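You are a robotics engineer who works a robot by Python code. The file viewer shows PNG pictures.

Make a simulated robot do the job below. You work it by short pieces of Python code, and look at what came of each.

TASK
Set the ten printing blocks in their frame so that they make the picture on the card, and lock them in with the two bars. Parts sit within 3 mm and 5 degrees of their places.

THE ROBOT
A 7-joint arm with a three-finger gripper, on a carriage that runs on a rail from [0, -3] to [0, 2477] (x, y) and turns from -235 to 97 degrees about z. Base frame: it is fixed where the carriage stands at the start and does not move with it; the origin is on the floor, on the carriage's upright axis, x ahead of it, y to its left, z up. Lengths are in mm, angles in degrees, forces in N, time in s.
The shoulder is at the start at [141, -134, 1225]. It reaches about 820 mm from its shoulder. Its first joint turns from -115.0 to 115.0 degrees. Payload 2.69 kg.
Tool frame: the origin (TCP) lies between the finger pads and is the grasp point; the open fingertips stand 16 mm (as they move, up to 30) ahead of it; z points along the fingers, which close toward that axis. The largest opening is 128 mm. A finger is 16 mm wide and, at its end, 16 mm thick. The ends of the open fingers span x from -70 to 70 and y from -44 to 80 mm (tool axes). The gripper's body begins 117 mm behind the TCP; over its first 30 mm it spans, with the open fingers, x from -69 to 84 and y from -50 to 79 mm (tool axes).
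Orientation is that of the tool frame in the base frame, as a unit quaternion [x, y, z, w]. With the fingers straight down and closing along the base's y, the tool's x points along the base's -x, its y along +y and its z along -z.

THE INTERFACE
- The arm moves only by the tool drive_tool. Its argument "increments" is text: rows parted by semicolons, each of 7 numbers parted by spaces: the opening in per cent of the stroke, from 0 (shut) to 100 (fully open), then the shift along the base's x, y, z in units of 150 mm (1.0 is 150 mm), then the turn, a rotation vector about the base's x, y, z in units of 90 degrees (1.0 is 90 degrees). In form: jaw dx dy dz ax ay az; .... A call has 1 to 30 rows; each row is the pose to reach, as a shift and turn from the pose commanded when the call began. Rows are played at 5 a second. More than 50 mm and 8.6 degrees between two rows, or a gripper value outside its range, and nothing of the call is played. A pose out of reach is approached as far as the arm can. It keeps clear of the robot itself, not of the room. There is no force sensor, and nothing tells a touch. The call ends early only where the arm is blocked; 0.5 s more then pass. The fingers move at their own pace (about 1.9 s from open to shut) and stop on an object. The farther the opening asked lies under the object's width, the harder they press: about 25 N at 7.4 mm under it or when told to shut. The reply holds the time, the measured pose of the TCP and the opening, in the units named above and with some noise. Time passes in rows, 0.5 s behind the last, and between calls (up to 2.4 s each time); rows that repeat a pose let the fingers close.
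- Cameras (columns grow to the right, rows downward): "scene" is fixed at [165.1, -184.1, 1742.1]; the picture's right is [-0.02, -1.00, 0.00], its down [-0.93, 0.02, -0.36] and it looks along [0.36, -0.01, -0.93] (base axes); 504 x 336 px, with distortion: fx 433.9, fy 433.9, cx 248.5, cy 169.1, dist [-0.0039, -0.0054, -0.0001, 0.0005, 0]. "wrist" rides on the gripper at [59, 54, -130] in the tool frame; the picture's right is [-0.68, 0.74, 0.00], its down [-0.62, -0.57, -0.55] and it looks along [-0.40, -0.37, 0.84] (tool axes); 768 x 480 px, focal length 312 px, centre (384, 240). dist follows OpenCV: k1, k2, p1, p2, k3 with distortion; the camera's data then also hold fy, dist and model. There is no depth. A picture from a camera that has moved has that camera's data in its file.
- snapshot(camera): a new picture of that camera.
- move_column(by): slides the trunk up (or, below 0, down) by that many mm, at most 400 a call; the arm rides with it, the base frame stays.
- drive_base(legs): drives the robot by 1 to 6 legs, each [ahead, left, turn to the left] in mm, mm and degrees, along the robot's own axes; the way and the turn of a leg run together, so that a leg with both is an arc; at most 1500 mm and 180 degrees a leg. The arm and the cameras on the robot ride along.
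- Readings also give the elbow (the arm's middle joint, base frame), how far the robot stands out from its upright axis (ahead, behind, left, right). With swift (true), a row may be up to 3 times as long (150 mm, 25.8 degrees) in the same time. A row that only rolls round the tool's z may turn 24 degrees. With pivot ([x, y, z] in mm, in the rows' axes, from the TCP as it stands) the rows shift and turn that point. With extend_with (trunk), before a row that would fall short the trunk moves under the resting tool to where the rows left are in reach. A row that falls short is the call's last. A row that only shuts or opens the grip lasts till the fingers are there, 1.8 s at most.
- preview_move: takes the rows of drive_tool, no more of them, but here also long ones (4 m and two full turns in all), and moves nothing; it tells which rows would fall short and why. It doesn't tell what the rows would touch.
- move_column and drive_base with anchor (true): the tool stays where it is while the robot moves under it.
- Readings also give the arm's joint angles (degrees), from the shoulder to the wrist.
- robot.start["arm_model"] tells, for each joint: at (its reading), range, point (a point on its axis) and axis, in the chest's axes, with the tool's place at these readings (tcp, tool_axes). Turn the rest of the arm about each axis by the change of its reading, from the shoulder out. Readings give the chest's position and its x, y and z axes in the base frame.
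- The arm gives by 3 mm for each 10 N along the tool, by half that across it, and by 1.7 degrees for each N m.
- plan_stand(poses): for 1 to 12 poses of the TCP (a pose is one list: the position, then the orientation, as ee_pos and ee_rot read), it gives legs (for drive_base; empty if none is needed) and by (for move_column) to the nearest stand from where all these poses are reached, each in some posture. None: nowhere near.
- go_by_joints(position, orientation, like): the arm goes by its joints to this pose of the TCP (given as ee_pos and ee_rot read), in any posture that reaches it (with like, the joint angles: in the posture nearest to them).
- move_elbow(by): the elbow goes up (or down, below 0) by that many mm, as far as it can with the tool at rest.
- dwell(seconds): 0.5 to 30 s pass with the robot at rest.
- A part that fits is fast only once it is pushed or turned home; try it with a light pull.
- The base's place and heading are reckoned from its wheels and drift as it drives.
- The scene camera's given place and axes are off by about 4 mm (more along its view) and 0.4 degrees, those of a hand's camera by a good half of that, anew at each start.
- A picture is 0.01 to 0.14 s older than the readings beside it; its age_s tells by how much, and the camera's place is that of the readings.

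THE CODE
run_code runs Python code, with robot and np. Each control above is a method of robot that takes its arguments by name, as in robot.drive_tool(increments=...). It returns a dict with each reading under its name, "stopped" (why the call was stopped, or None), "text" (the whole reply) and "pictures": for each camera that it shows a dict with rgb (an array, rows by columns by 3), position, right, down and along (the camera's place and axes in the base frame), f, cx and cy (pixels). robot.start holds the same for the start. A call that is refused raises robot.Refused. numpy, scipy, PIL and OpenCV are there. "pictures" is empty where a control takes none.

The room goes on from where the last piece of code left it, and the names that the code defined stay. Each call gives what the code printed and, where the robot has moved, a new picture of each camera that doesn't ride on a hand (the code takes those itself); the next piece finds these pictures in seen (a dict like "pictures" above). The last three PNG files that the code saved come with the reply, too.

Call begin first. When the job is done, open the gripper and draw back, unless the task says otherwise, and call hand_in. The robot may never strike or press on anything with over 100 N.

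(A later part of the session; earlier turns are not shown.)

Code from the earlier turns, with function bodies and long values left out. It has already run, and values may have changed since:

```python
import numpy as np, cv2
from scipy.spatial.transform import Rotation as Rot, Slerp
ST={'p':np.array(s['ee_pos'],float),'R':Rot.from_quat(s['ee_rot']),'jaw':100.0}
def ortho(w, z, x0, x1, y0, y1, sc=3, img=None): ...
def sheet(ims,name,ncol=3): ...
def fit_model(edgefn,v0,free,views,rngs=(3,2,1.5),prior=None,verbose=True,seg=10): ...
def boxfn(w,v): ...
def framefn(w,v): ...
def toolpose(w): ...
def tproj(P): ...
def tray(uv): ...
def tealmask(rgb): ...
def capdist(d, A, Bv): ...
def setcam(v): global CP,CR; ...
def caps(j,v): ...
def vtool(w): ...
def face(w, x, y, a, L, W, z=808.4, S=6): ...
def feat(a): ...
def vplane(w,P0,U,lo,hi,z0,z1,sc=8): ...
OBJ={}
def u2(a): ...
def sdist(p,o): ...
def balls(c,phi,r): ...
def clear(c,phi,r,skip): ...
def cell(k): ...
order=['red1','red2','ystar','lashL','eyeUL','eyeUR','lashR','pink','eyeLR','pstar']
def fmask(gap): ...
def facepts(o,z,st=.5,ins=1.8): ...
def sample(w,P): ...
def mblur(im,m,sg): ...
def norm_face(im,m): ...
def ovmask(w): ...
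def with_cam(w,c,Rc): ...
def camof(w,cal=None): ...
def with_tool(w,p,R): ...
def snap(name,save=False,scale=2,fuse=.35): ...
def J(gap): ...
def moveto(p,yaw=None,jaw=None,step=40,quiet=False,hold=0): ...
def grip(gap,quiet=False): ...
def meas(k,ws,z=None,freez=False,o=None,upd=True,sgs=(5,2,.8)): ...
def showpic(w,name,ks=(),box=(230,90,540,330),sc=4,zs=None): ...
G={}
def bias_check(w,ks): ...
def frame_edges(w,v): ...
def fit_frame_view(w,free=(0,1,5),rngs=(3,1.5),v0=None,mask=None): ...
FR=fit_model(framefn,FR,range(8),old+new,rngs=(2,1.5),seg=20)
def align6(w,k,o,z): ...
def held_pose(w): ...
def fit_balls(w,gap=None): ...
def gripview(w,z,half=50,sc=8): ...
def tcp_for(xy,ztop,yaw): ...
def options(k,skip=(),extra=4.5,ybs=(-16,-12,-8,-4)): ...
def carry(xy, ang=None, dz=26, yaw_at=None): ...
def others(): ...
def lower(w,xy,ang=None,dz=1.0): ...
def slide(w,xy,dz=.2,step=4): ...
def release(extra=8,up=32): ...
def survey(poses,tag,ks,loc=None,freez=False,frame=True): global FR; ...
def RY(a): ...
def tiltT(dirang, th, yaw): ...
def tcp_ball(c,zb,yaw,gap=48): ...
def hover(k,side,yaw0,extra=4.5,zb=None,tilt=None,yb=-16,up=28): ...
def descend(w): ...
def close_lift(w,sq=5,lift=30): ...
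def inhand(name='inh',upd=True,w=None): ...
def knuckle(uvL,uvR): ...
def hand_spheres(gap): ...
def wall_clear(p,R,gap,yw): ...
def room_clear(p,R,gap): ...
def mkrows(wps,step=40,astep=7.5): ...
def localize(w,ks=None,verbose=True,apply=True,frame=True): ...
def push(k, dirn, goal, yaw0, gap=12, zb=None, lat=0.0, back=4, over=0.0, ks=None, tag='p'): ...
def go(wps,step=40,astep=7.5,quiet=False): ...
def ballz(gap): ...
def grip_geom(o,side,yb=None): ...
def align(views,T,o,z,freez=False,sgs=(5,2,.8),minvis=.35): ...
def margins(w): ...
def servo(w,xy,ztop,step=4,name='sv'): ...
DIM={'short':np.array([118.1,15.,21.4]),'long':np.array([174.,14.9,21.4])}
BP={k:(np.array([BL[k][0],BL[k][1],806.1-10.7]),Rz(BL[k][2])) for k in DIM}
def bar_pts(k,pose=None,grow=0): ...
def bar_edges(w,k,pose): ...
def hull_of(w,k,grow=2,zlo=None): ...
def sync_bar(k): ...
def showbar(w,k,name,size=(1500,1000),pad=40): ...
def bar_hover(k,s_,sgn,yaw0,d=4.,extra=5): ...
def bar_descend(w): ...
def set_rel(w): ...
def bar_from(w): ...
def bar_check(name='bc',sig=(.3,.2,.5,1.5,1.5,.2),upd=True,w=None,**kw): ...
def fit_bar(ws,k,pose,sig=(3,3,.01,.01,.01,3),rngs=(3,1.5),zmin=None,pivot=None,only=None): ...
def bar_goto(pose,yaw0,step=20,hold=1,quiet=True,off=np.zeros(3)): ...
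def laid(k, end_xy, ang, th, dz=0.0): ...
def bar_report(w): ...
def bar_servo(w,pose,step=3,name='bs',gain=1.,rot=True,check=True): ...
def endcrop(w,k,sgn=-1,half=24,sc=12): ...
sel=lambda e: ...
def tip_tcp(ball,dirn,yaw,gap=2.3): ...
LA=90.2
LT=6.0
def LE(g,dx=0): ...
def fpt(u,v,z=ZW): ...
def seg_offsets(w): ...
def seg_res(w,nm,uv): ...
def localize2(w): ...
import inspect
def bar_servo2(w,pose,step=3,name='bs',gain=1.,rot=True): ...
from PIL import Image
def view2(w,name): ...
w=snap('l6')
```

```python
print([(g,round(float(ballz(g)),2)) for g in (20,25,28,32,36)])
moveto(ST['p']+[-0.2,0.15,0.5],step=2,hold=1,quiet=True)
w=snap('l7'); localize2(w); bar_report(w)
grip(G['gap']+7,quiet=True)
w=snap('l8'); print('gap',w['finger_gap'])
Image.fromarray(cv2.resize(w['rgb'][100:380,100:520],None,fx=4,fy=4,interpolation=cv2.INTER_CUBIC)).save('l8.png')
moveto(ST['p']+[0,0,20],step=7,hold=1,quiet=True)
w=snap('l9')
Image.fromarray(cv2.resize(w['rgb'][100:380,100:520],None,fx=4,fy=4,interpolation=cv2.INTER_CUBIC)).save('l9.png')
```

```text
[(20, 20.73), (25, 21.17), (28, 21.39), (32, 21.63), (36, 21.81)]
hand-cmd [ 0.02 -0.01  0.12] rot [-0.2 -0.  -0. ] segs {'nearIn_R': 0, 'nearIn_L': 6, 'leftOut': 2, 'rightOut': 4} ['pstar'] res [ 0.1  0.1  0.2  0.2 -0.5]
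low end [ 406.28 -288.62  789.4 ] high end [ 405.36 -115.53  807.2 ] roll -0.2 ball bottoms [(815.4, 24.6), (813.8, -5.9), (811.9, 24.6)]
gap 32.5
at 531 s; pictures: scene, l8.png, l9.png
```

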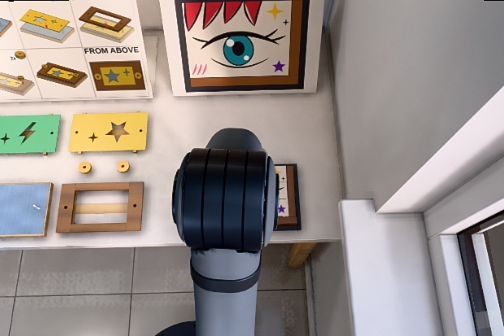

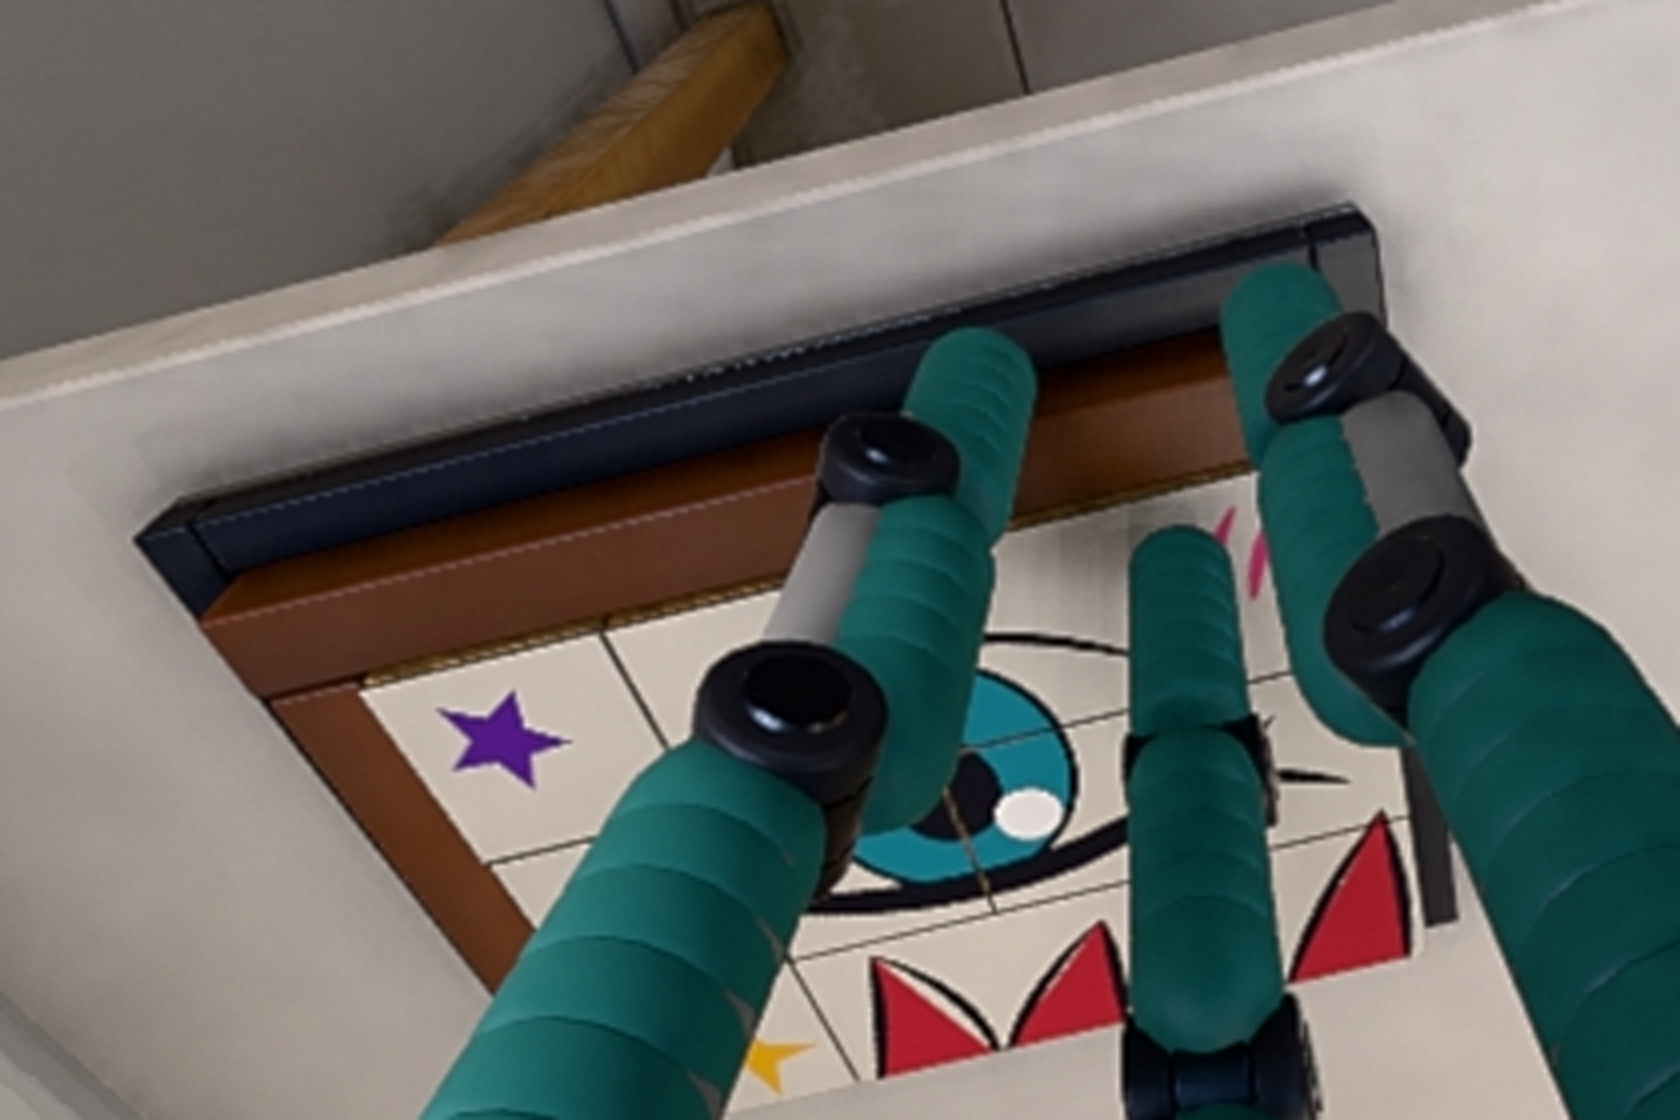

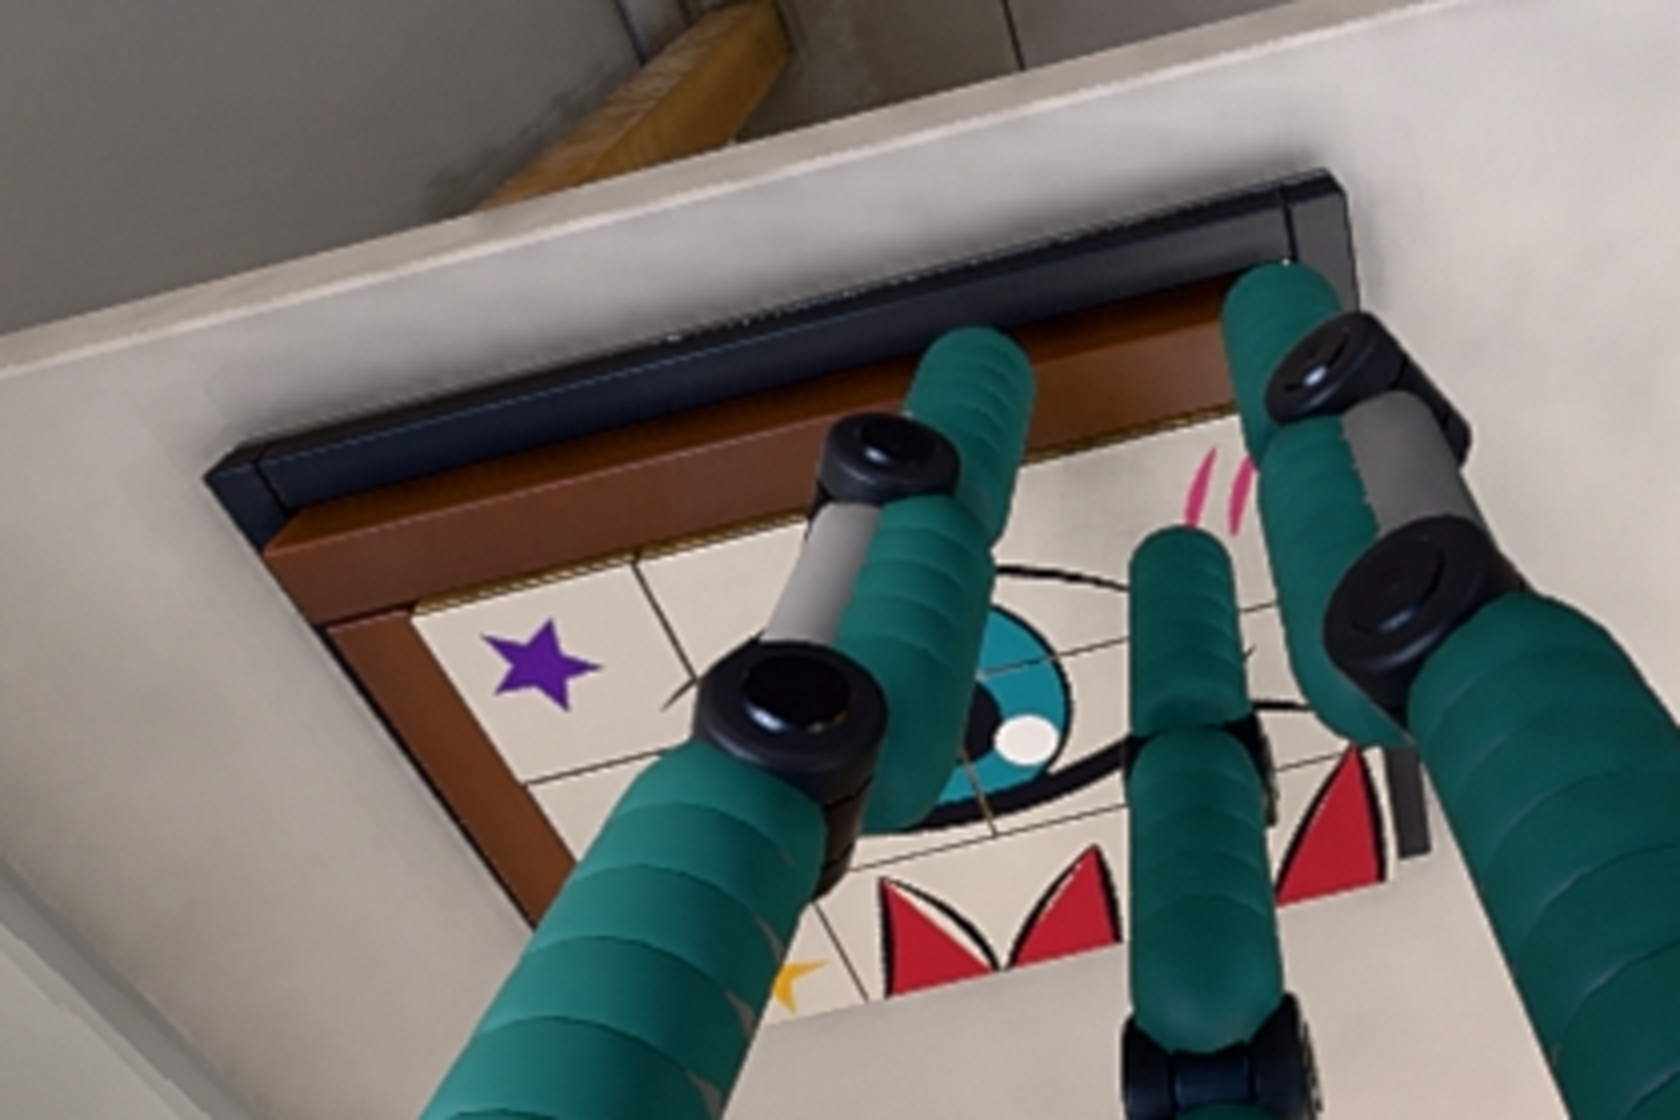

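```python
BP['long']=laid('long',LE(1),LA,0); sync_bar('long'); G.clear(); ST['T']=Rot.identity()
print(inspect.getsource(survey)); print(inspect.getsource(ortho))
old={k:OBJ[k].copy() for k in order}
moveto(ST['p']+[15,-20,15],jaw=J(10),step=15,hold=1,quiet=True)
ws=survey([([440,-200,875],43),([460,-230,875],-47),([430,-200,875],-137)],'z',order,loc=order)
for k in order: print(k,(OBJ[k][:3]-old[k][:3]).round(2),'vs cell',(OBJ[k][:3]-np.array(cell(k))[:3]).round(2))
```

```text
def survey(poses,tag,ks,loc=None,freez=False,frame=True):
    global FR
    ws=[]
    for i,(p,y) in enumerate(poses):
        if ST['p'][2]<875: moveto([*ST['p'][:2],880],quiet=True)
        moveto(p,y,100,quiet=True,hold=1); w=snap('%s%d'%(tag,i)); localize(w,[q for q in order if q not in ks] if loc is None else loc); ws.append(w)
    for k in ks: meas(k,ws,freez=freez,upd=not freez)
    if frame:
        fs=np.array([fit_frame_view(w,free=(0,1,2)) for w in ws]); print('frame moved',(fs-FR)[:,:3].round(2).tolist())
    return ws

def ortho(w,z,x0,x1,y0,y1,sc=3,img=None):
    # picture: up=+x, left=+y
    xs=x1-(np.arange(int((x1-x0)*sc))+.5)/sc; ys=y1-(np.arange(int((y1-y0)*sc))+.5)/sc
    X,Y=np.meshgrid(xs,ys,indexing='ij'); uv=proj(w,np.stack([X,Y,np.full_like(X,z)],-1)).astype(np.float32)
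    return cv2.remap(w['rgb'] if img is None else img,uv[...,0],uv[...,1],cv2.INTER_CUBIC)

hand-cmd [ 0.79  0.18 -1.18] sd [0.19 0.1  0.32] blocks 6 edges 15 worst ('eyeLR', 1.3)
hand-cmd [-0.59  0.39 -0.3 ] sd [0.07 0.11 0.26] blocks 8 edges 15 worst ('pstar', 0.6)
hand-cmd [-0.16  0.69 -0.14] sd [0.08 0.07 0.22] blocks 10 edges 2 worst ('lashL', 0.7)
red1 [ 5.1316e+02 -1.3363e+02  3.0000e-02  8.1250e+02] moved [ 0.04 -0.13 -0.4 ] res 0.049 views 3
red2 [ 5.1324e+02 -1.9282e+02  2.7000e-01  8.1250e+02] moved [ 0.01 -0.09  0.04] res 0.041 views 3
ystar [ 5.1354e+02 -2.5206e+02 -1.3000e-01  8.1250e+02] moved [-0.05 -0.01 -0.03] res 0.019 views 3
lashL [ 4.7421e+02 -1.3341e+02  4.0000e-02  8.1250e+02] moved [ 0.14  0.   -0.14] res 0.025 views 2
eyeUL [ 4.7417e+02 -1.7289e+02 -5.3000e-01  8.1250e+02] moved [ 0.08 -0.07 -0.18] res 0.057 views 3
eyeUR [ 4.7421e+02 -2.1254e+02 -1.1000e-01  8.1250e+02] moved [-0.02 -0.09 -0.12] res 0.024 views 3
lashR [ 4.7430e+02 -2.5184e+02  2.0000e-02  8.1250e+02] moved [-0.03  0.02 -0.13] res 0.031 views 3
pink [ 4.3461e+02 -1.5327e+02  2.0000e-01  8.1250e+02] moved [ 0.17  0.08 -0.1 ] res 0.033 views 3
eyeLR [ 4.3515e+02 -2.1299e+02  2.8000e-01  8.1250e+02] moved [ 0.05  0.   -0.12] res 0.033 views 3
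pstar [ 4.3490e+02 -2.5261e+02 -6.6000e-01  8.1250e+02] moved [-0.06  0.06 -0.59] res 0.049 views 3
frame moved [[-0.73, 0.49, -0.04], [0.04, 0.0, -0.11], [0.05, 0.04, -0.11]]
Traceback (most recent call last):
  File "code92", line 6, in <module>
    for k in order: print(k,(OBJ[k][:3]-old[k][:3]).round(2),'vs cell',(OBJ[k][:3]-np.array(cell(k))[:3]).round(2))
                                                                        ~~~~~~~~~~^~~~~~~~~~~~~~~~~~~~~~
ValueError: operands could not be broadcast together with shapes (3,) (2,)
at 539 s; pictures: scene
```

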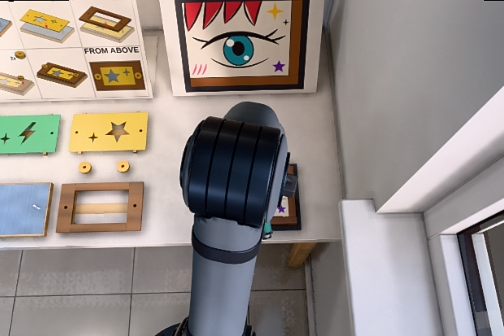

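```python
np.set_printoptions(suppress=True)
for k in order: print(k,'vs cell',(OBJ[k][:2]-np.array(cell(k))[:2]).round(2),'deg %.2f'%(OBJ[k][2]-FR[2]))
ims=[]
for w in ws:
    im=ortho(w,810.2,380,550,-310,-95,sc=4.5); im=(255*(im/255.)**.75).astype(np.uint8).copy()
    for k in ('long','short'):
        P_,Rb=BP[k]; L,W,H=DIM[k]
        for sx in (-1,1):
            for sy in (-1,1):
                q=P_+Rb.apply([sx*L/2,sy*W/2,H/2]); cv2.circle(im,(int(round((-95-q[1])*4.5-.5)),int(round((550-q[0])*4.5-.5))),3,(0,255,0),-1)
    ims.append(im)
Image.fromarray(np.hstack(ims[:2])).save('zA.png'); Image.fromarray(ims[2]).save('zB.png')
print(BP['long'][0],BP['short'][0])
```

```text
red1 vs cell [-0.69 -0.59] deg -0.14
red2 vs cell [-0.78 -0.53] deg 0.10
ystar vs cell [-0.65 -0.52] deg -0.30
lashL vs cell [-0.14 -0.26] deg -0.13
eyeUL vs cell [-0.29 -0.23] deg -0.69
eyeUR vs cell [-0.36 -0.39] deg -0.27
lashR vs cell [-0.39 -0.19] deg -0.15
pink vs cell [-0.29 -0.25] deg 0.04
eyeLR vs cell [ 0.08 -0.72] deg 0.12
pstar vs cell [-0.29 -0.84] deg -0.83
[ 406.14631333 -201.80053003  799.5       ] [ 474.24187584 -280.44699538  799.50005296]
at 539 s; pictures: zA.png, zB.png
```

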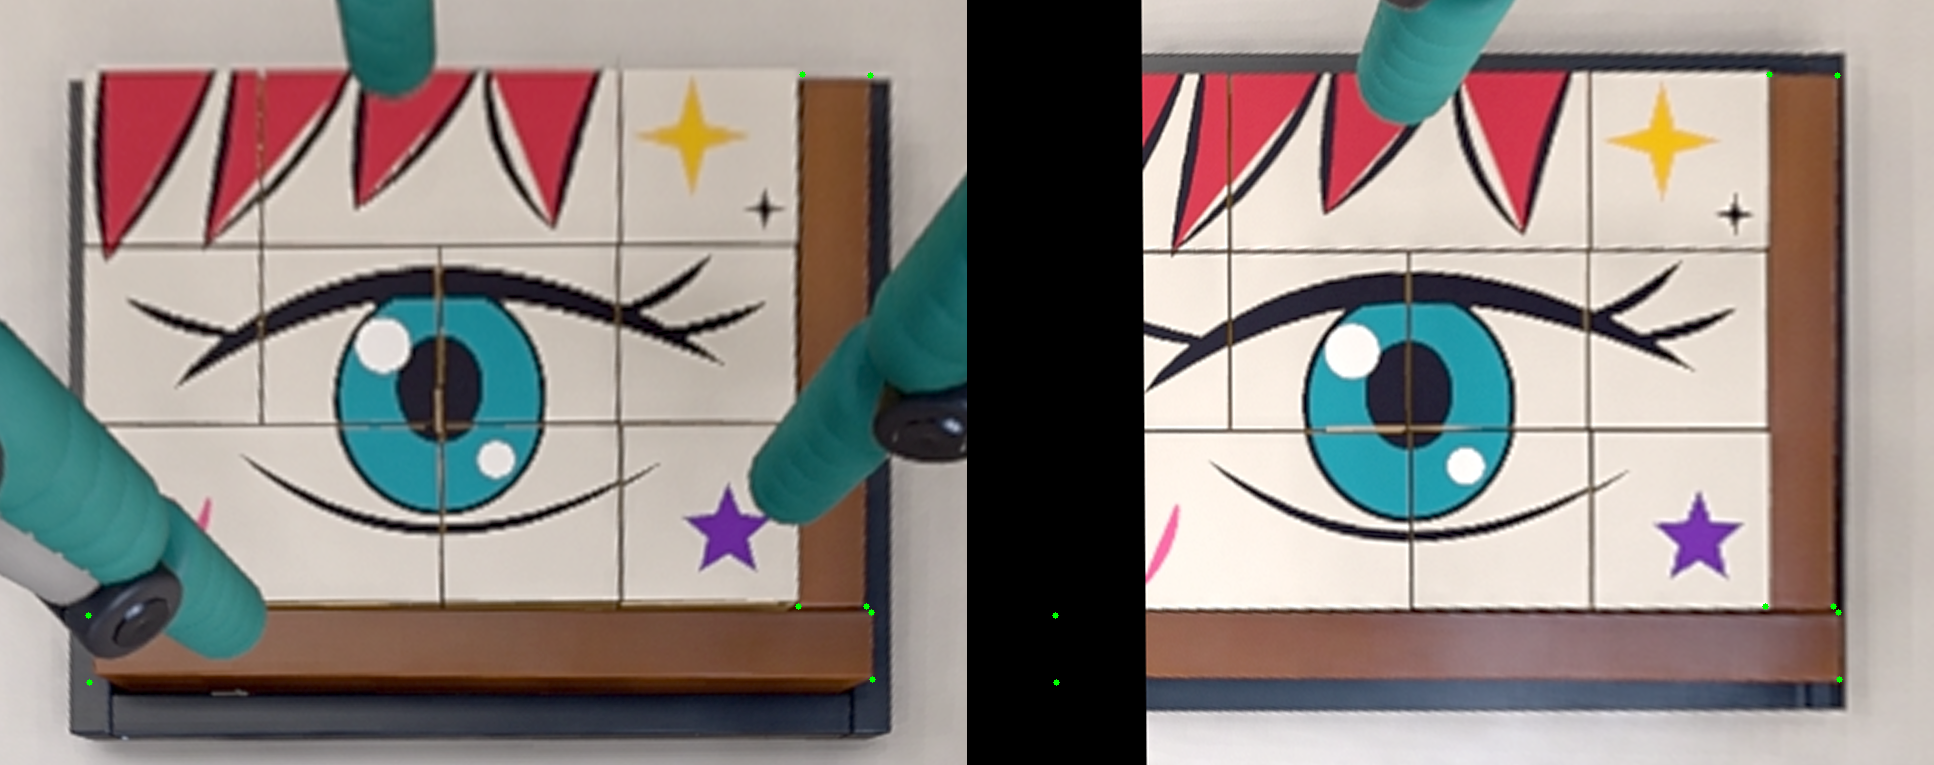

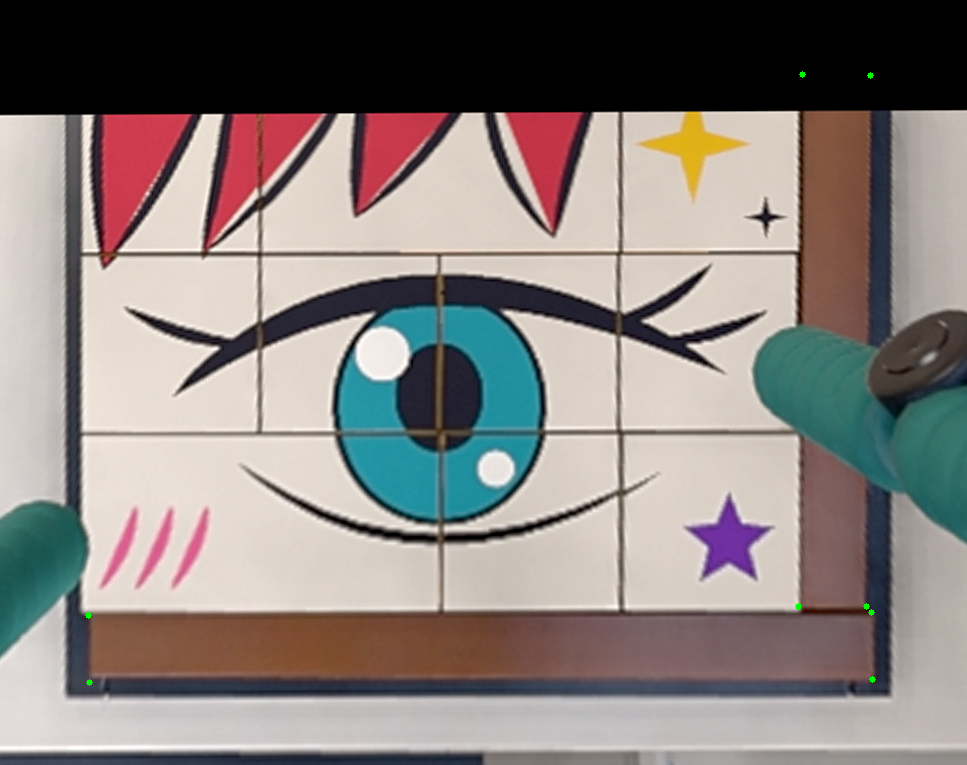

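```python
moveto([430,-170,930],jaw=100,step=30,quiet=True)
moveto([440,-170,990],43,100,step=35,hold=1,quiet=True)
w=snap('f1'); Image.fromarray(cv2.resize(w['rgb'],None,fx=2,fy=2,interpolation=cv2.INTER_CUBIC)).save('f1.png')
r=moveto([380,60,1030],20,100,step=40,hold=1,quiet=True)
robot.dwell(seconds=2)
s=robot.snapshot(camera='scene'); im=s['pictures']['scene']['rgb']
Image.fromarray(cv2.resize(im,None,fx=3,fy=3,interpolation=cv2.INTER_CUBIC)).save('f2.png')
Image.fromarray(cv2.resize(robot.start['pictures']['scene']['rgb'],None,fx=3,fy=3,interpolation=cv2.INTER_CUBIC)).save('f0.png')
print(r['text'] if isinstance(r,dict) else ST['last']['text'])
```

```text
time_s: 547.5
ee_pos: [379.3, 59.5, 1031.2]
ee_rot: [-0.173, 0.985, 0.001, -0.001]
finger_gap: 127.7
joint angles: [41.1, -80.1, 2.9, 122.7, -17.2, 63.9, 1.6]
elbow: [219.1, -75.1, 1417.3]
joints allow a turn about the tool's z of: [170.0, -170.0]
trunk travel left (down, up): [-750.0, 240.0]
robot x, y, heading: [-1.0, -0.6, 0.0]
stands out: [467.0, 219.0, 2687.0, 219.0]
chest position: [0.7, -0.4, 1132.5]
chest axes: [[1.0, -0.0001, 0.0], [0.0001, 1.0, 0.0005], [0.0, -0.0005, 1.0]]
at 550 s; pictures: scene, f1.png, f2.png, f0.png
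```

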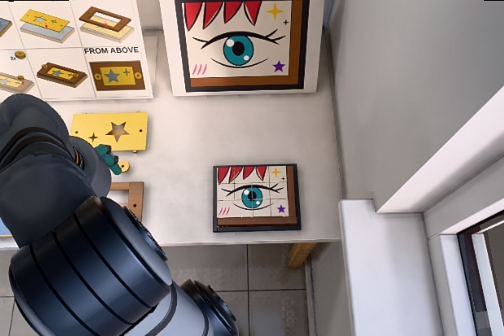

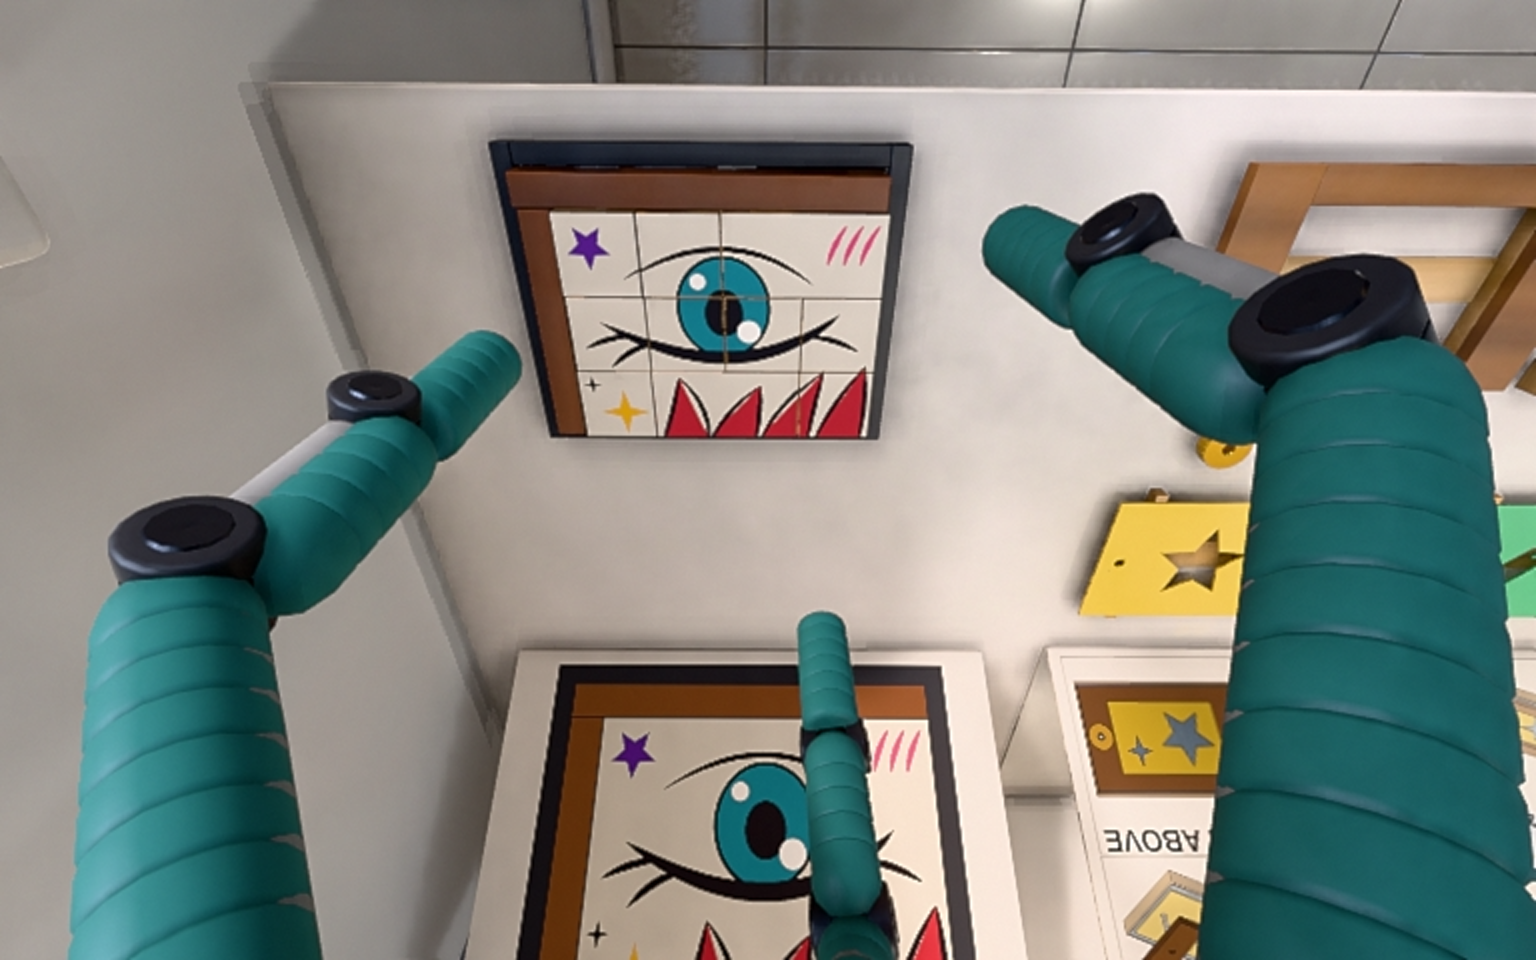

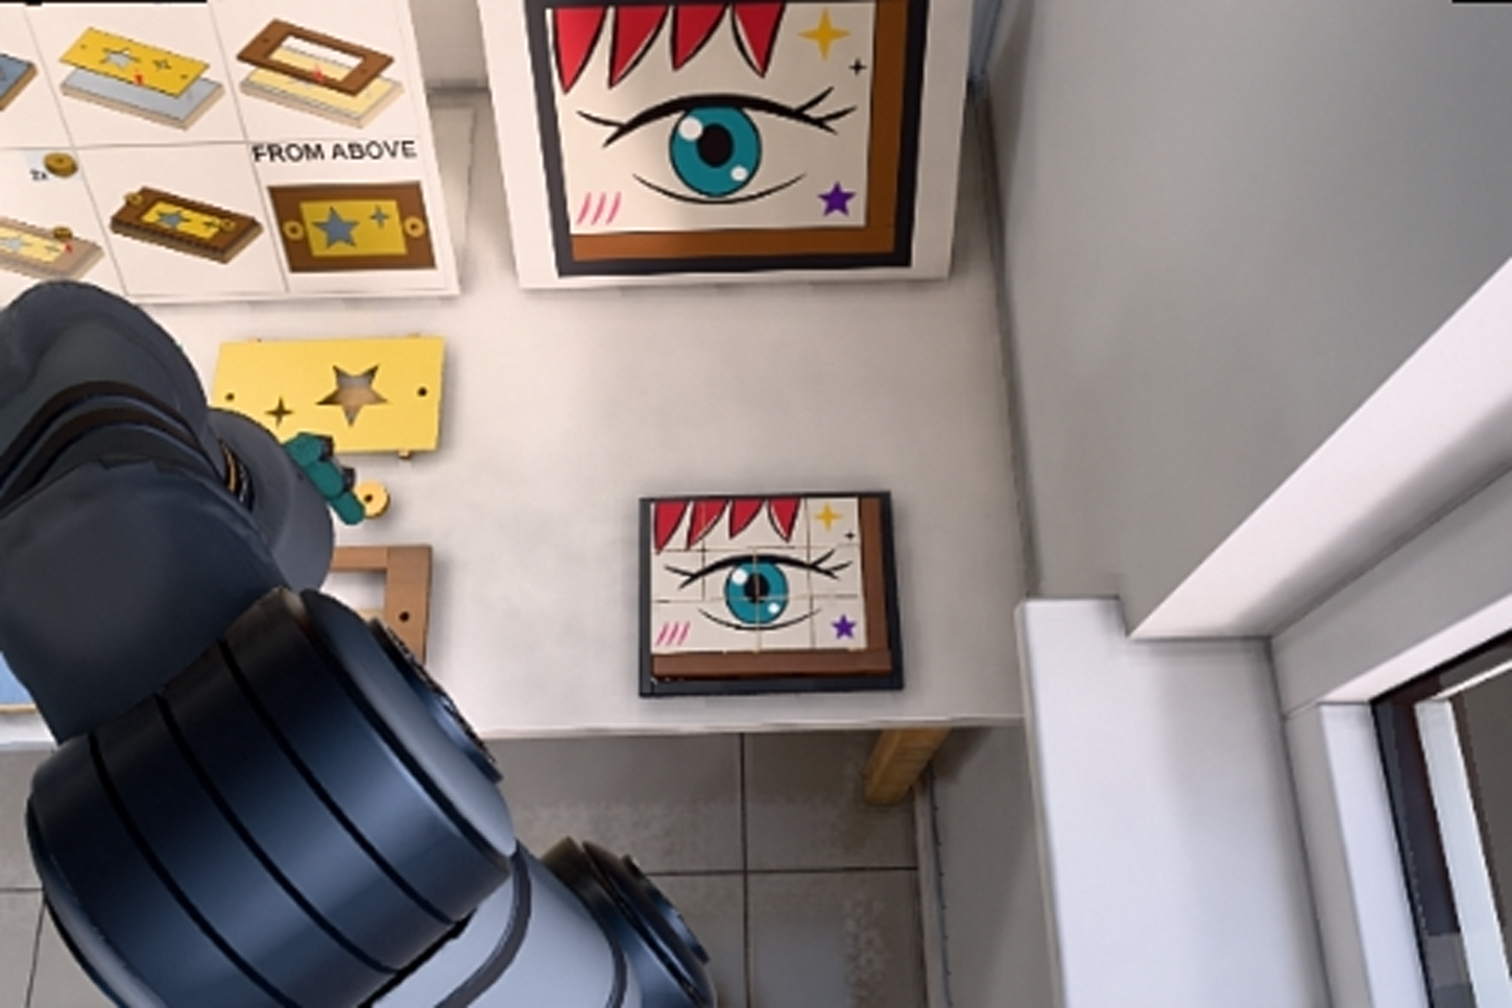

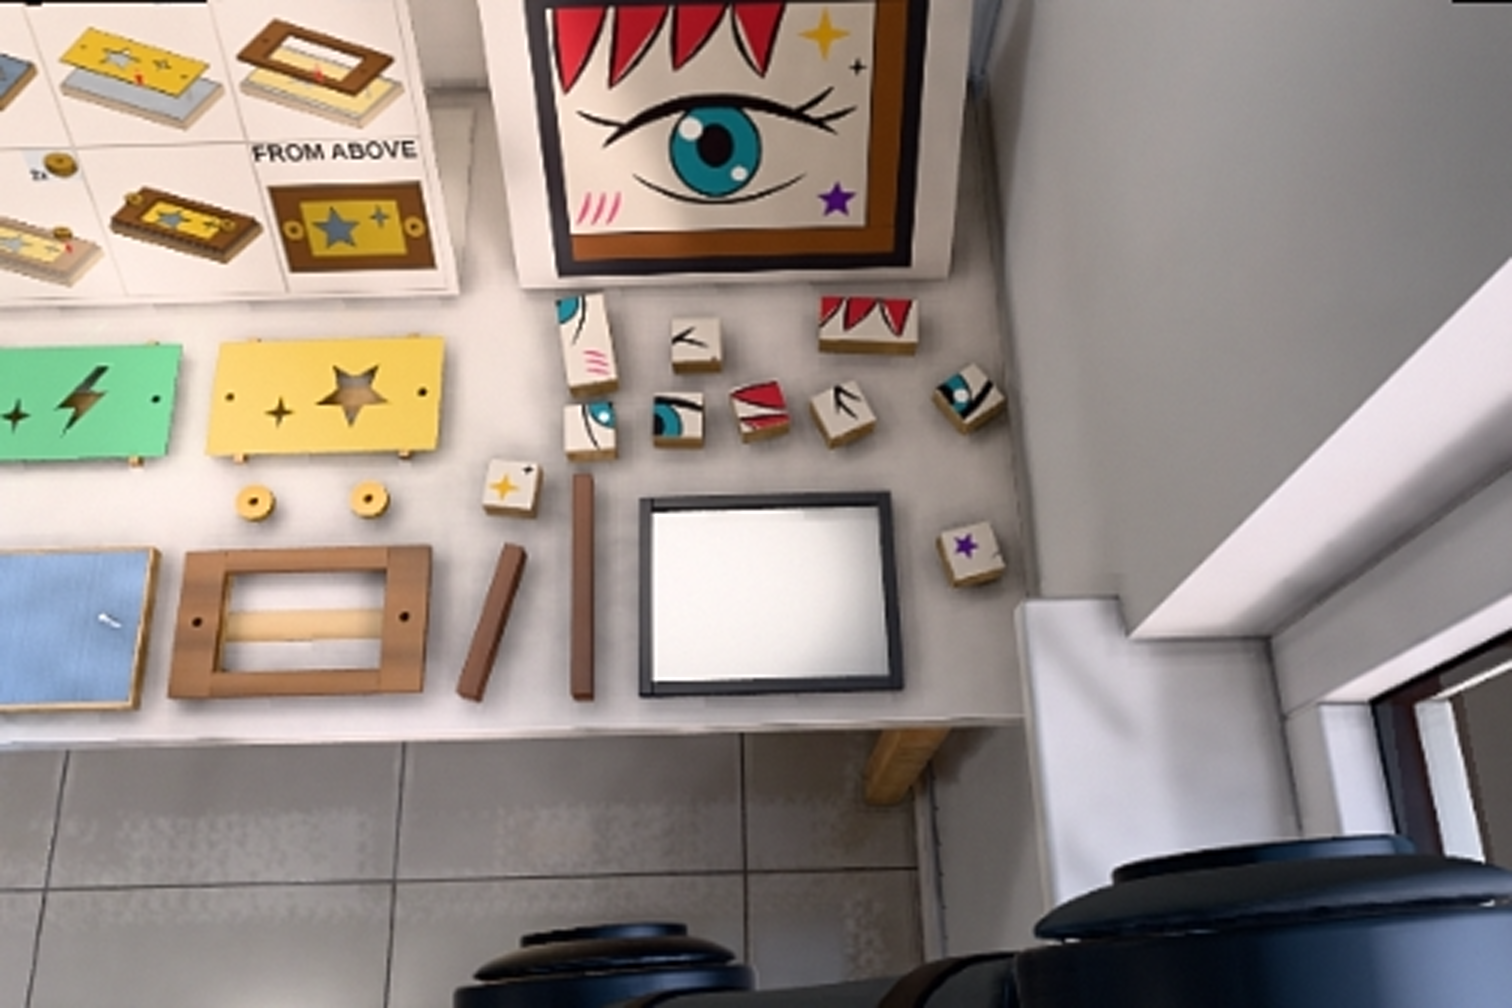

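Request:
hand_in()

```text
Handed in.
```

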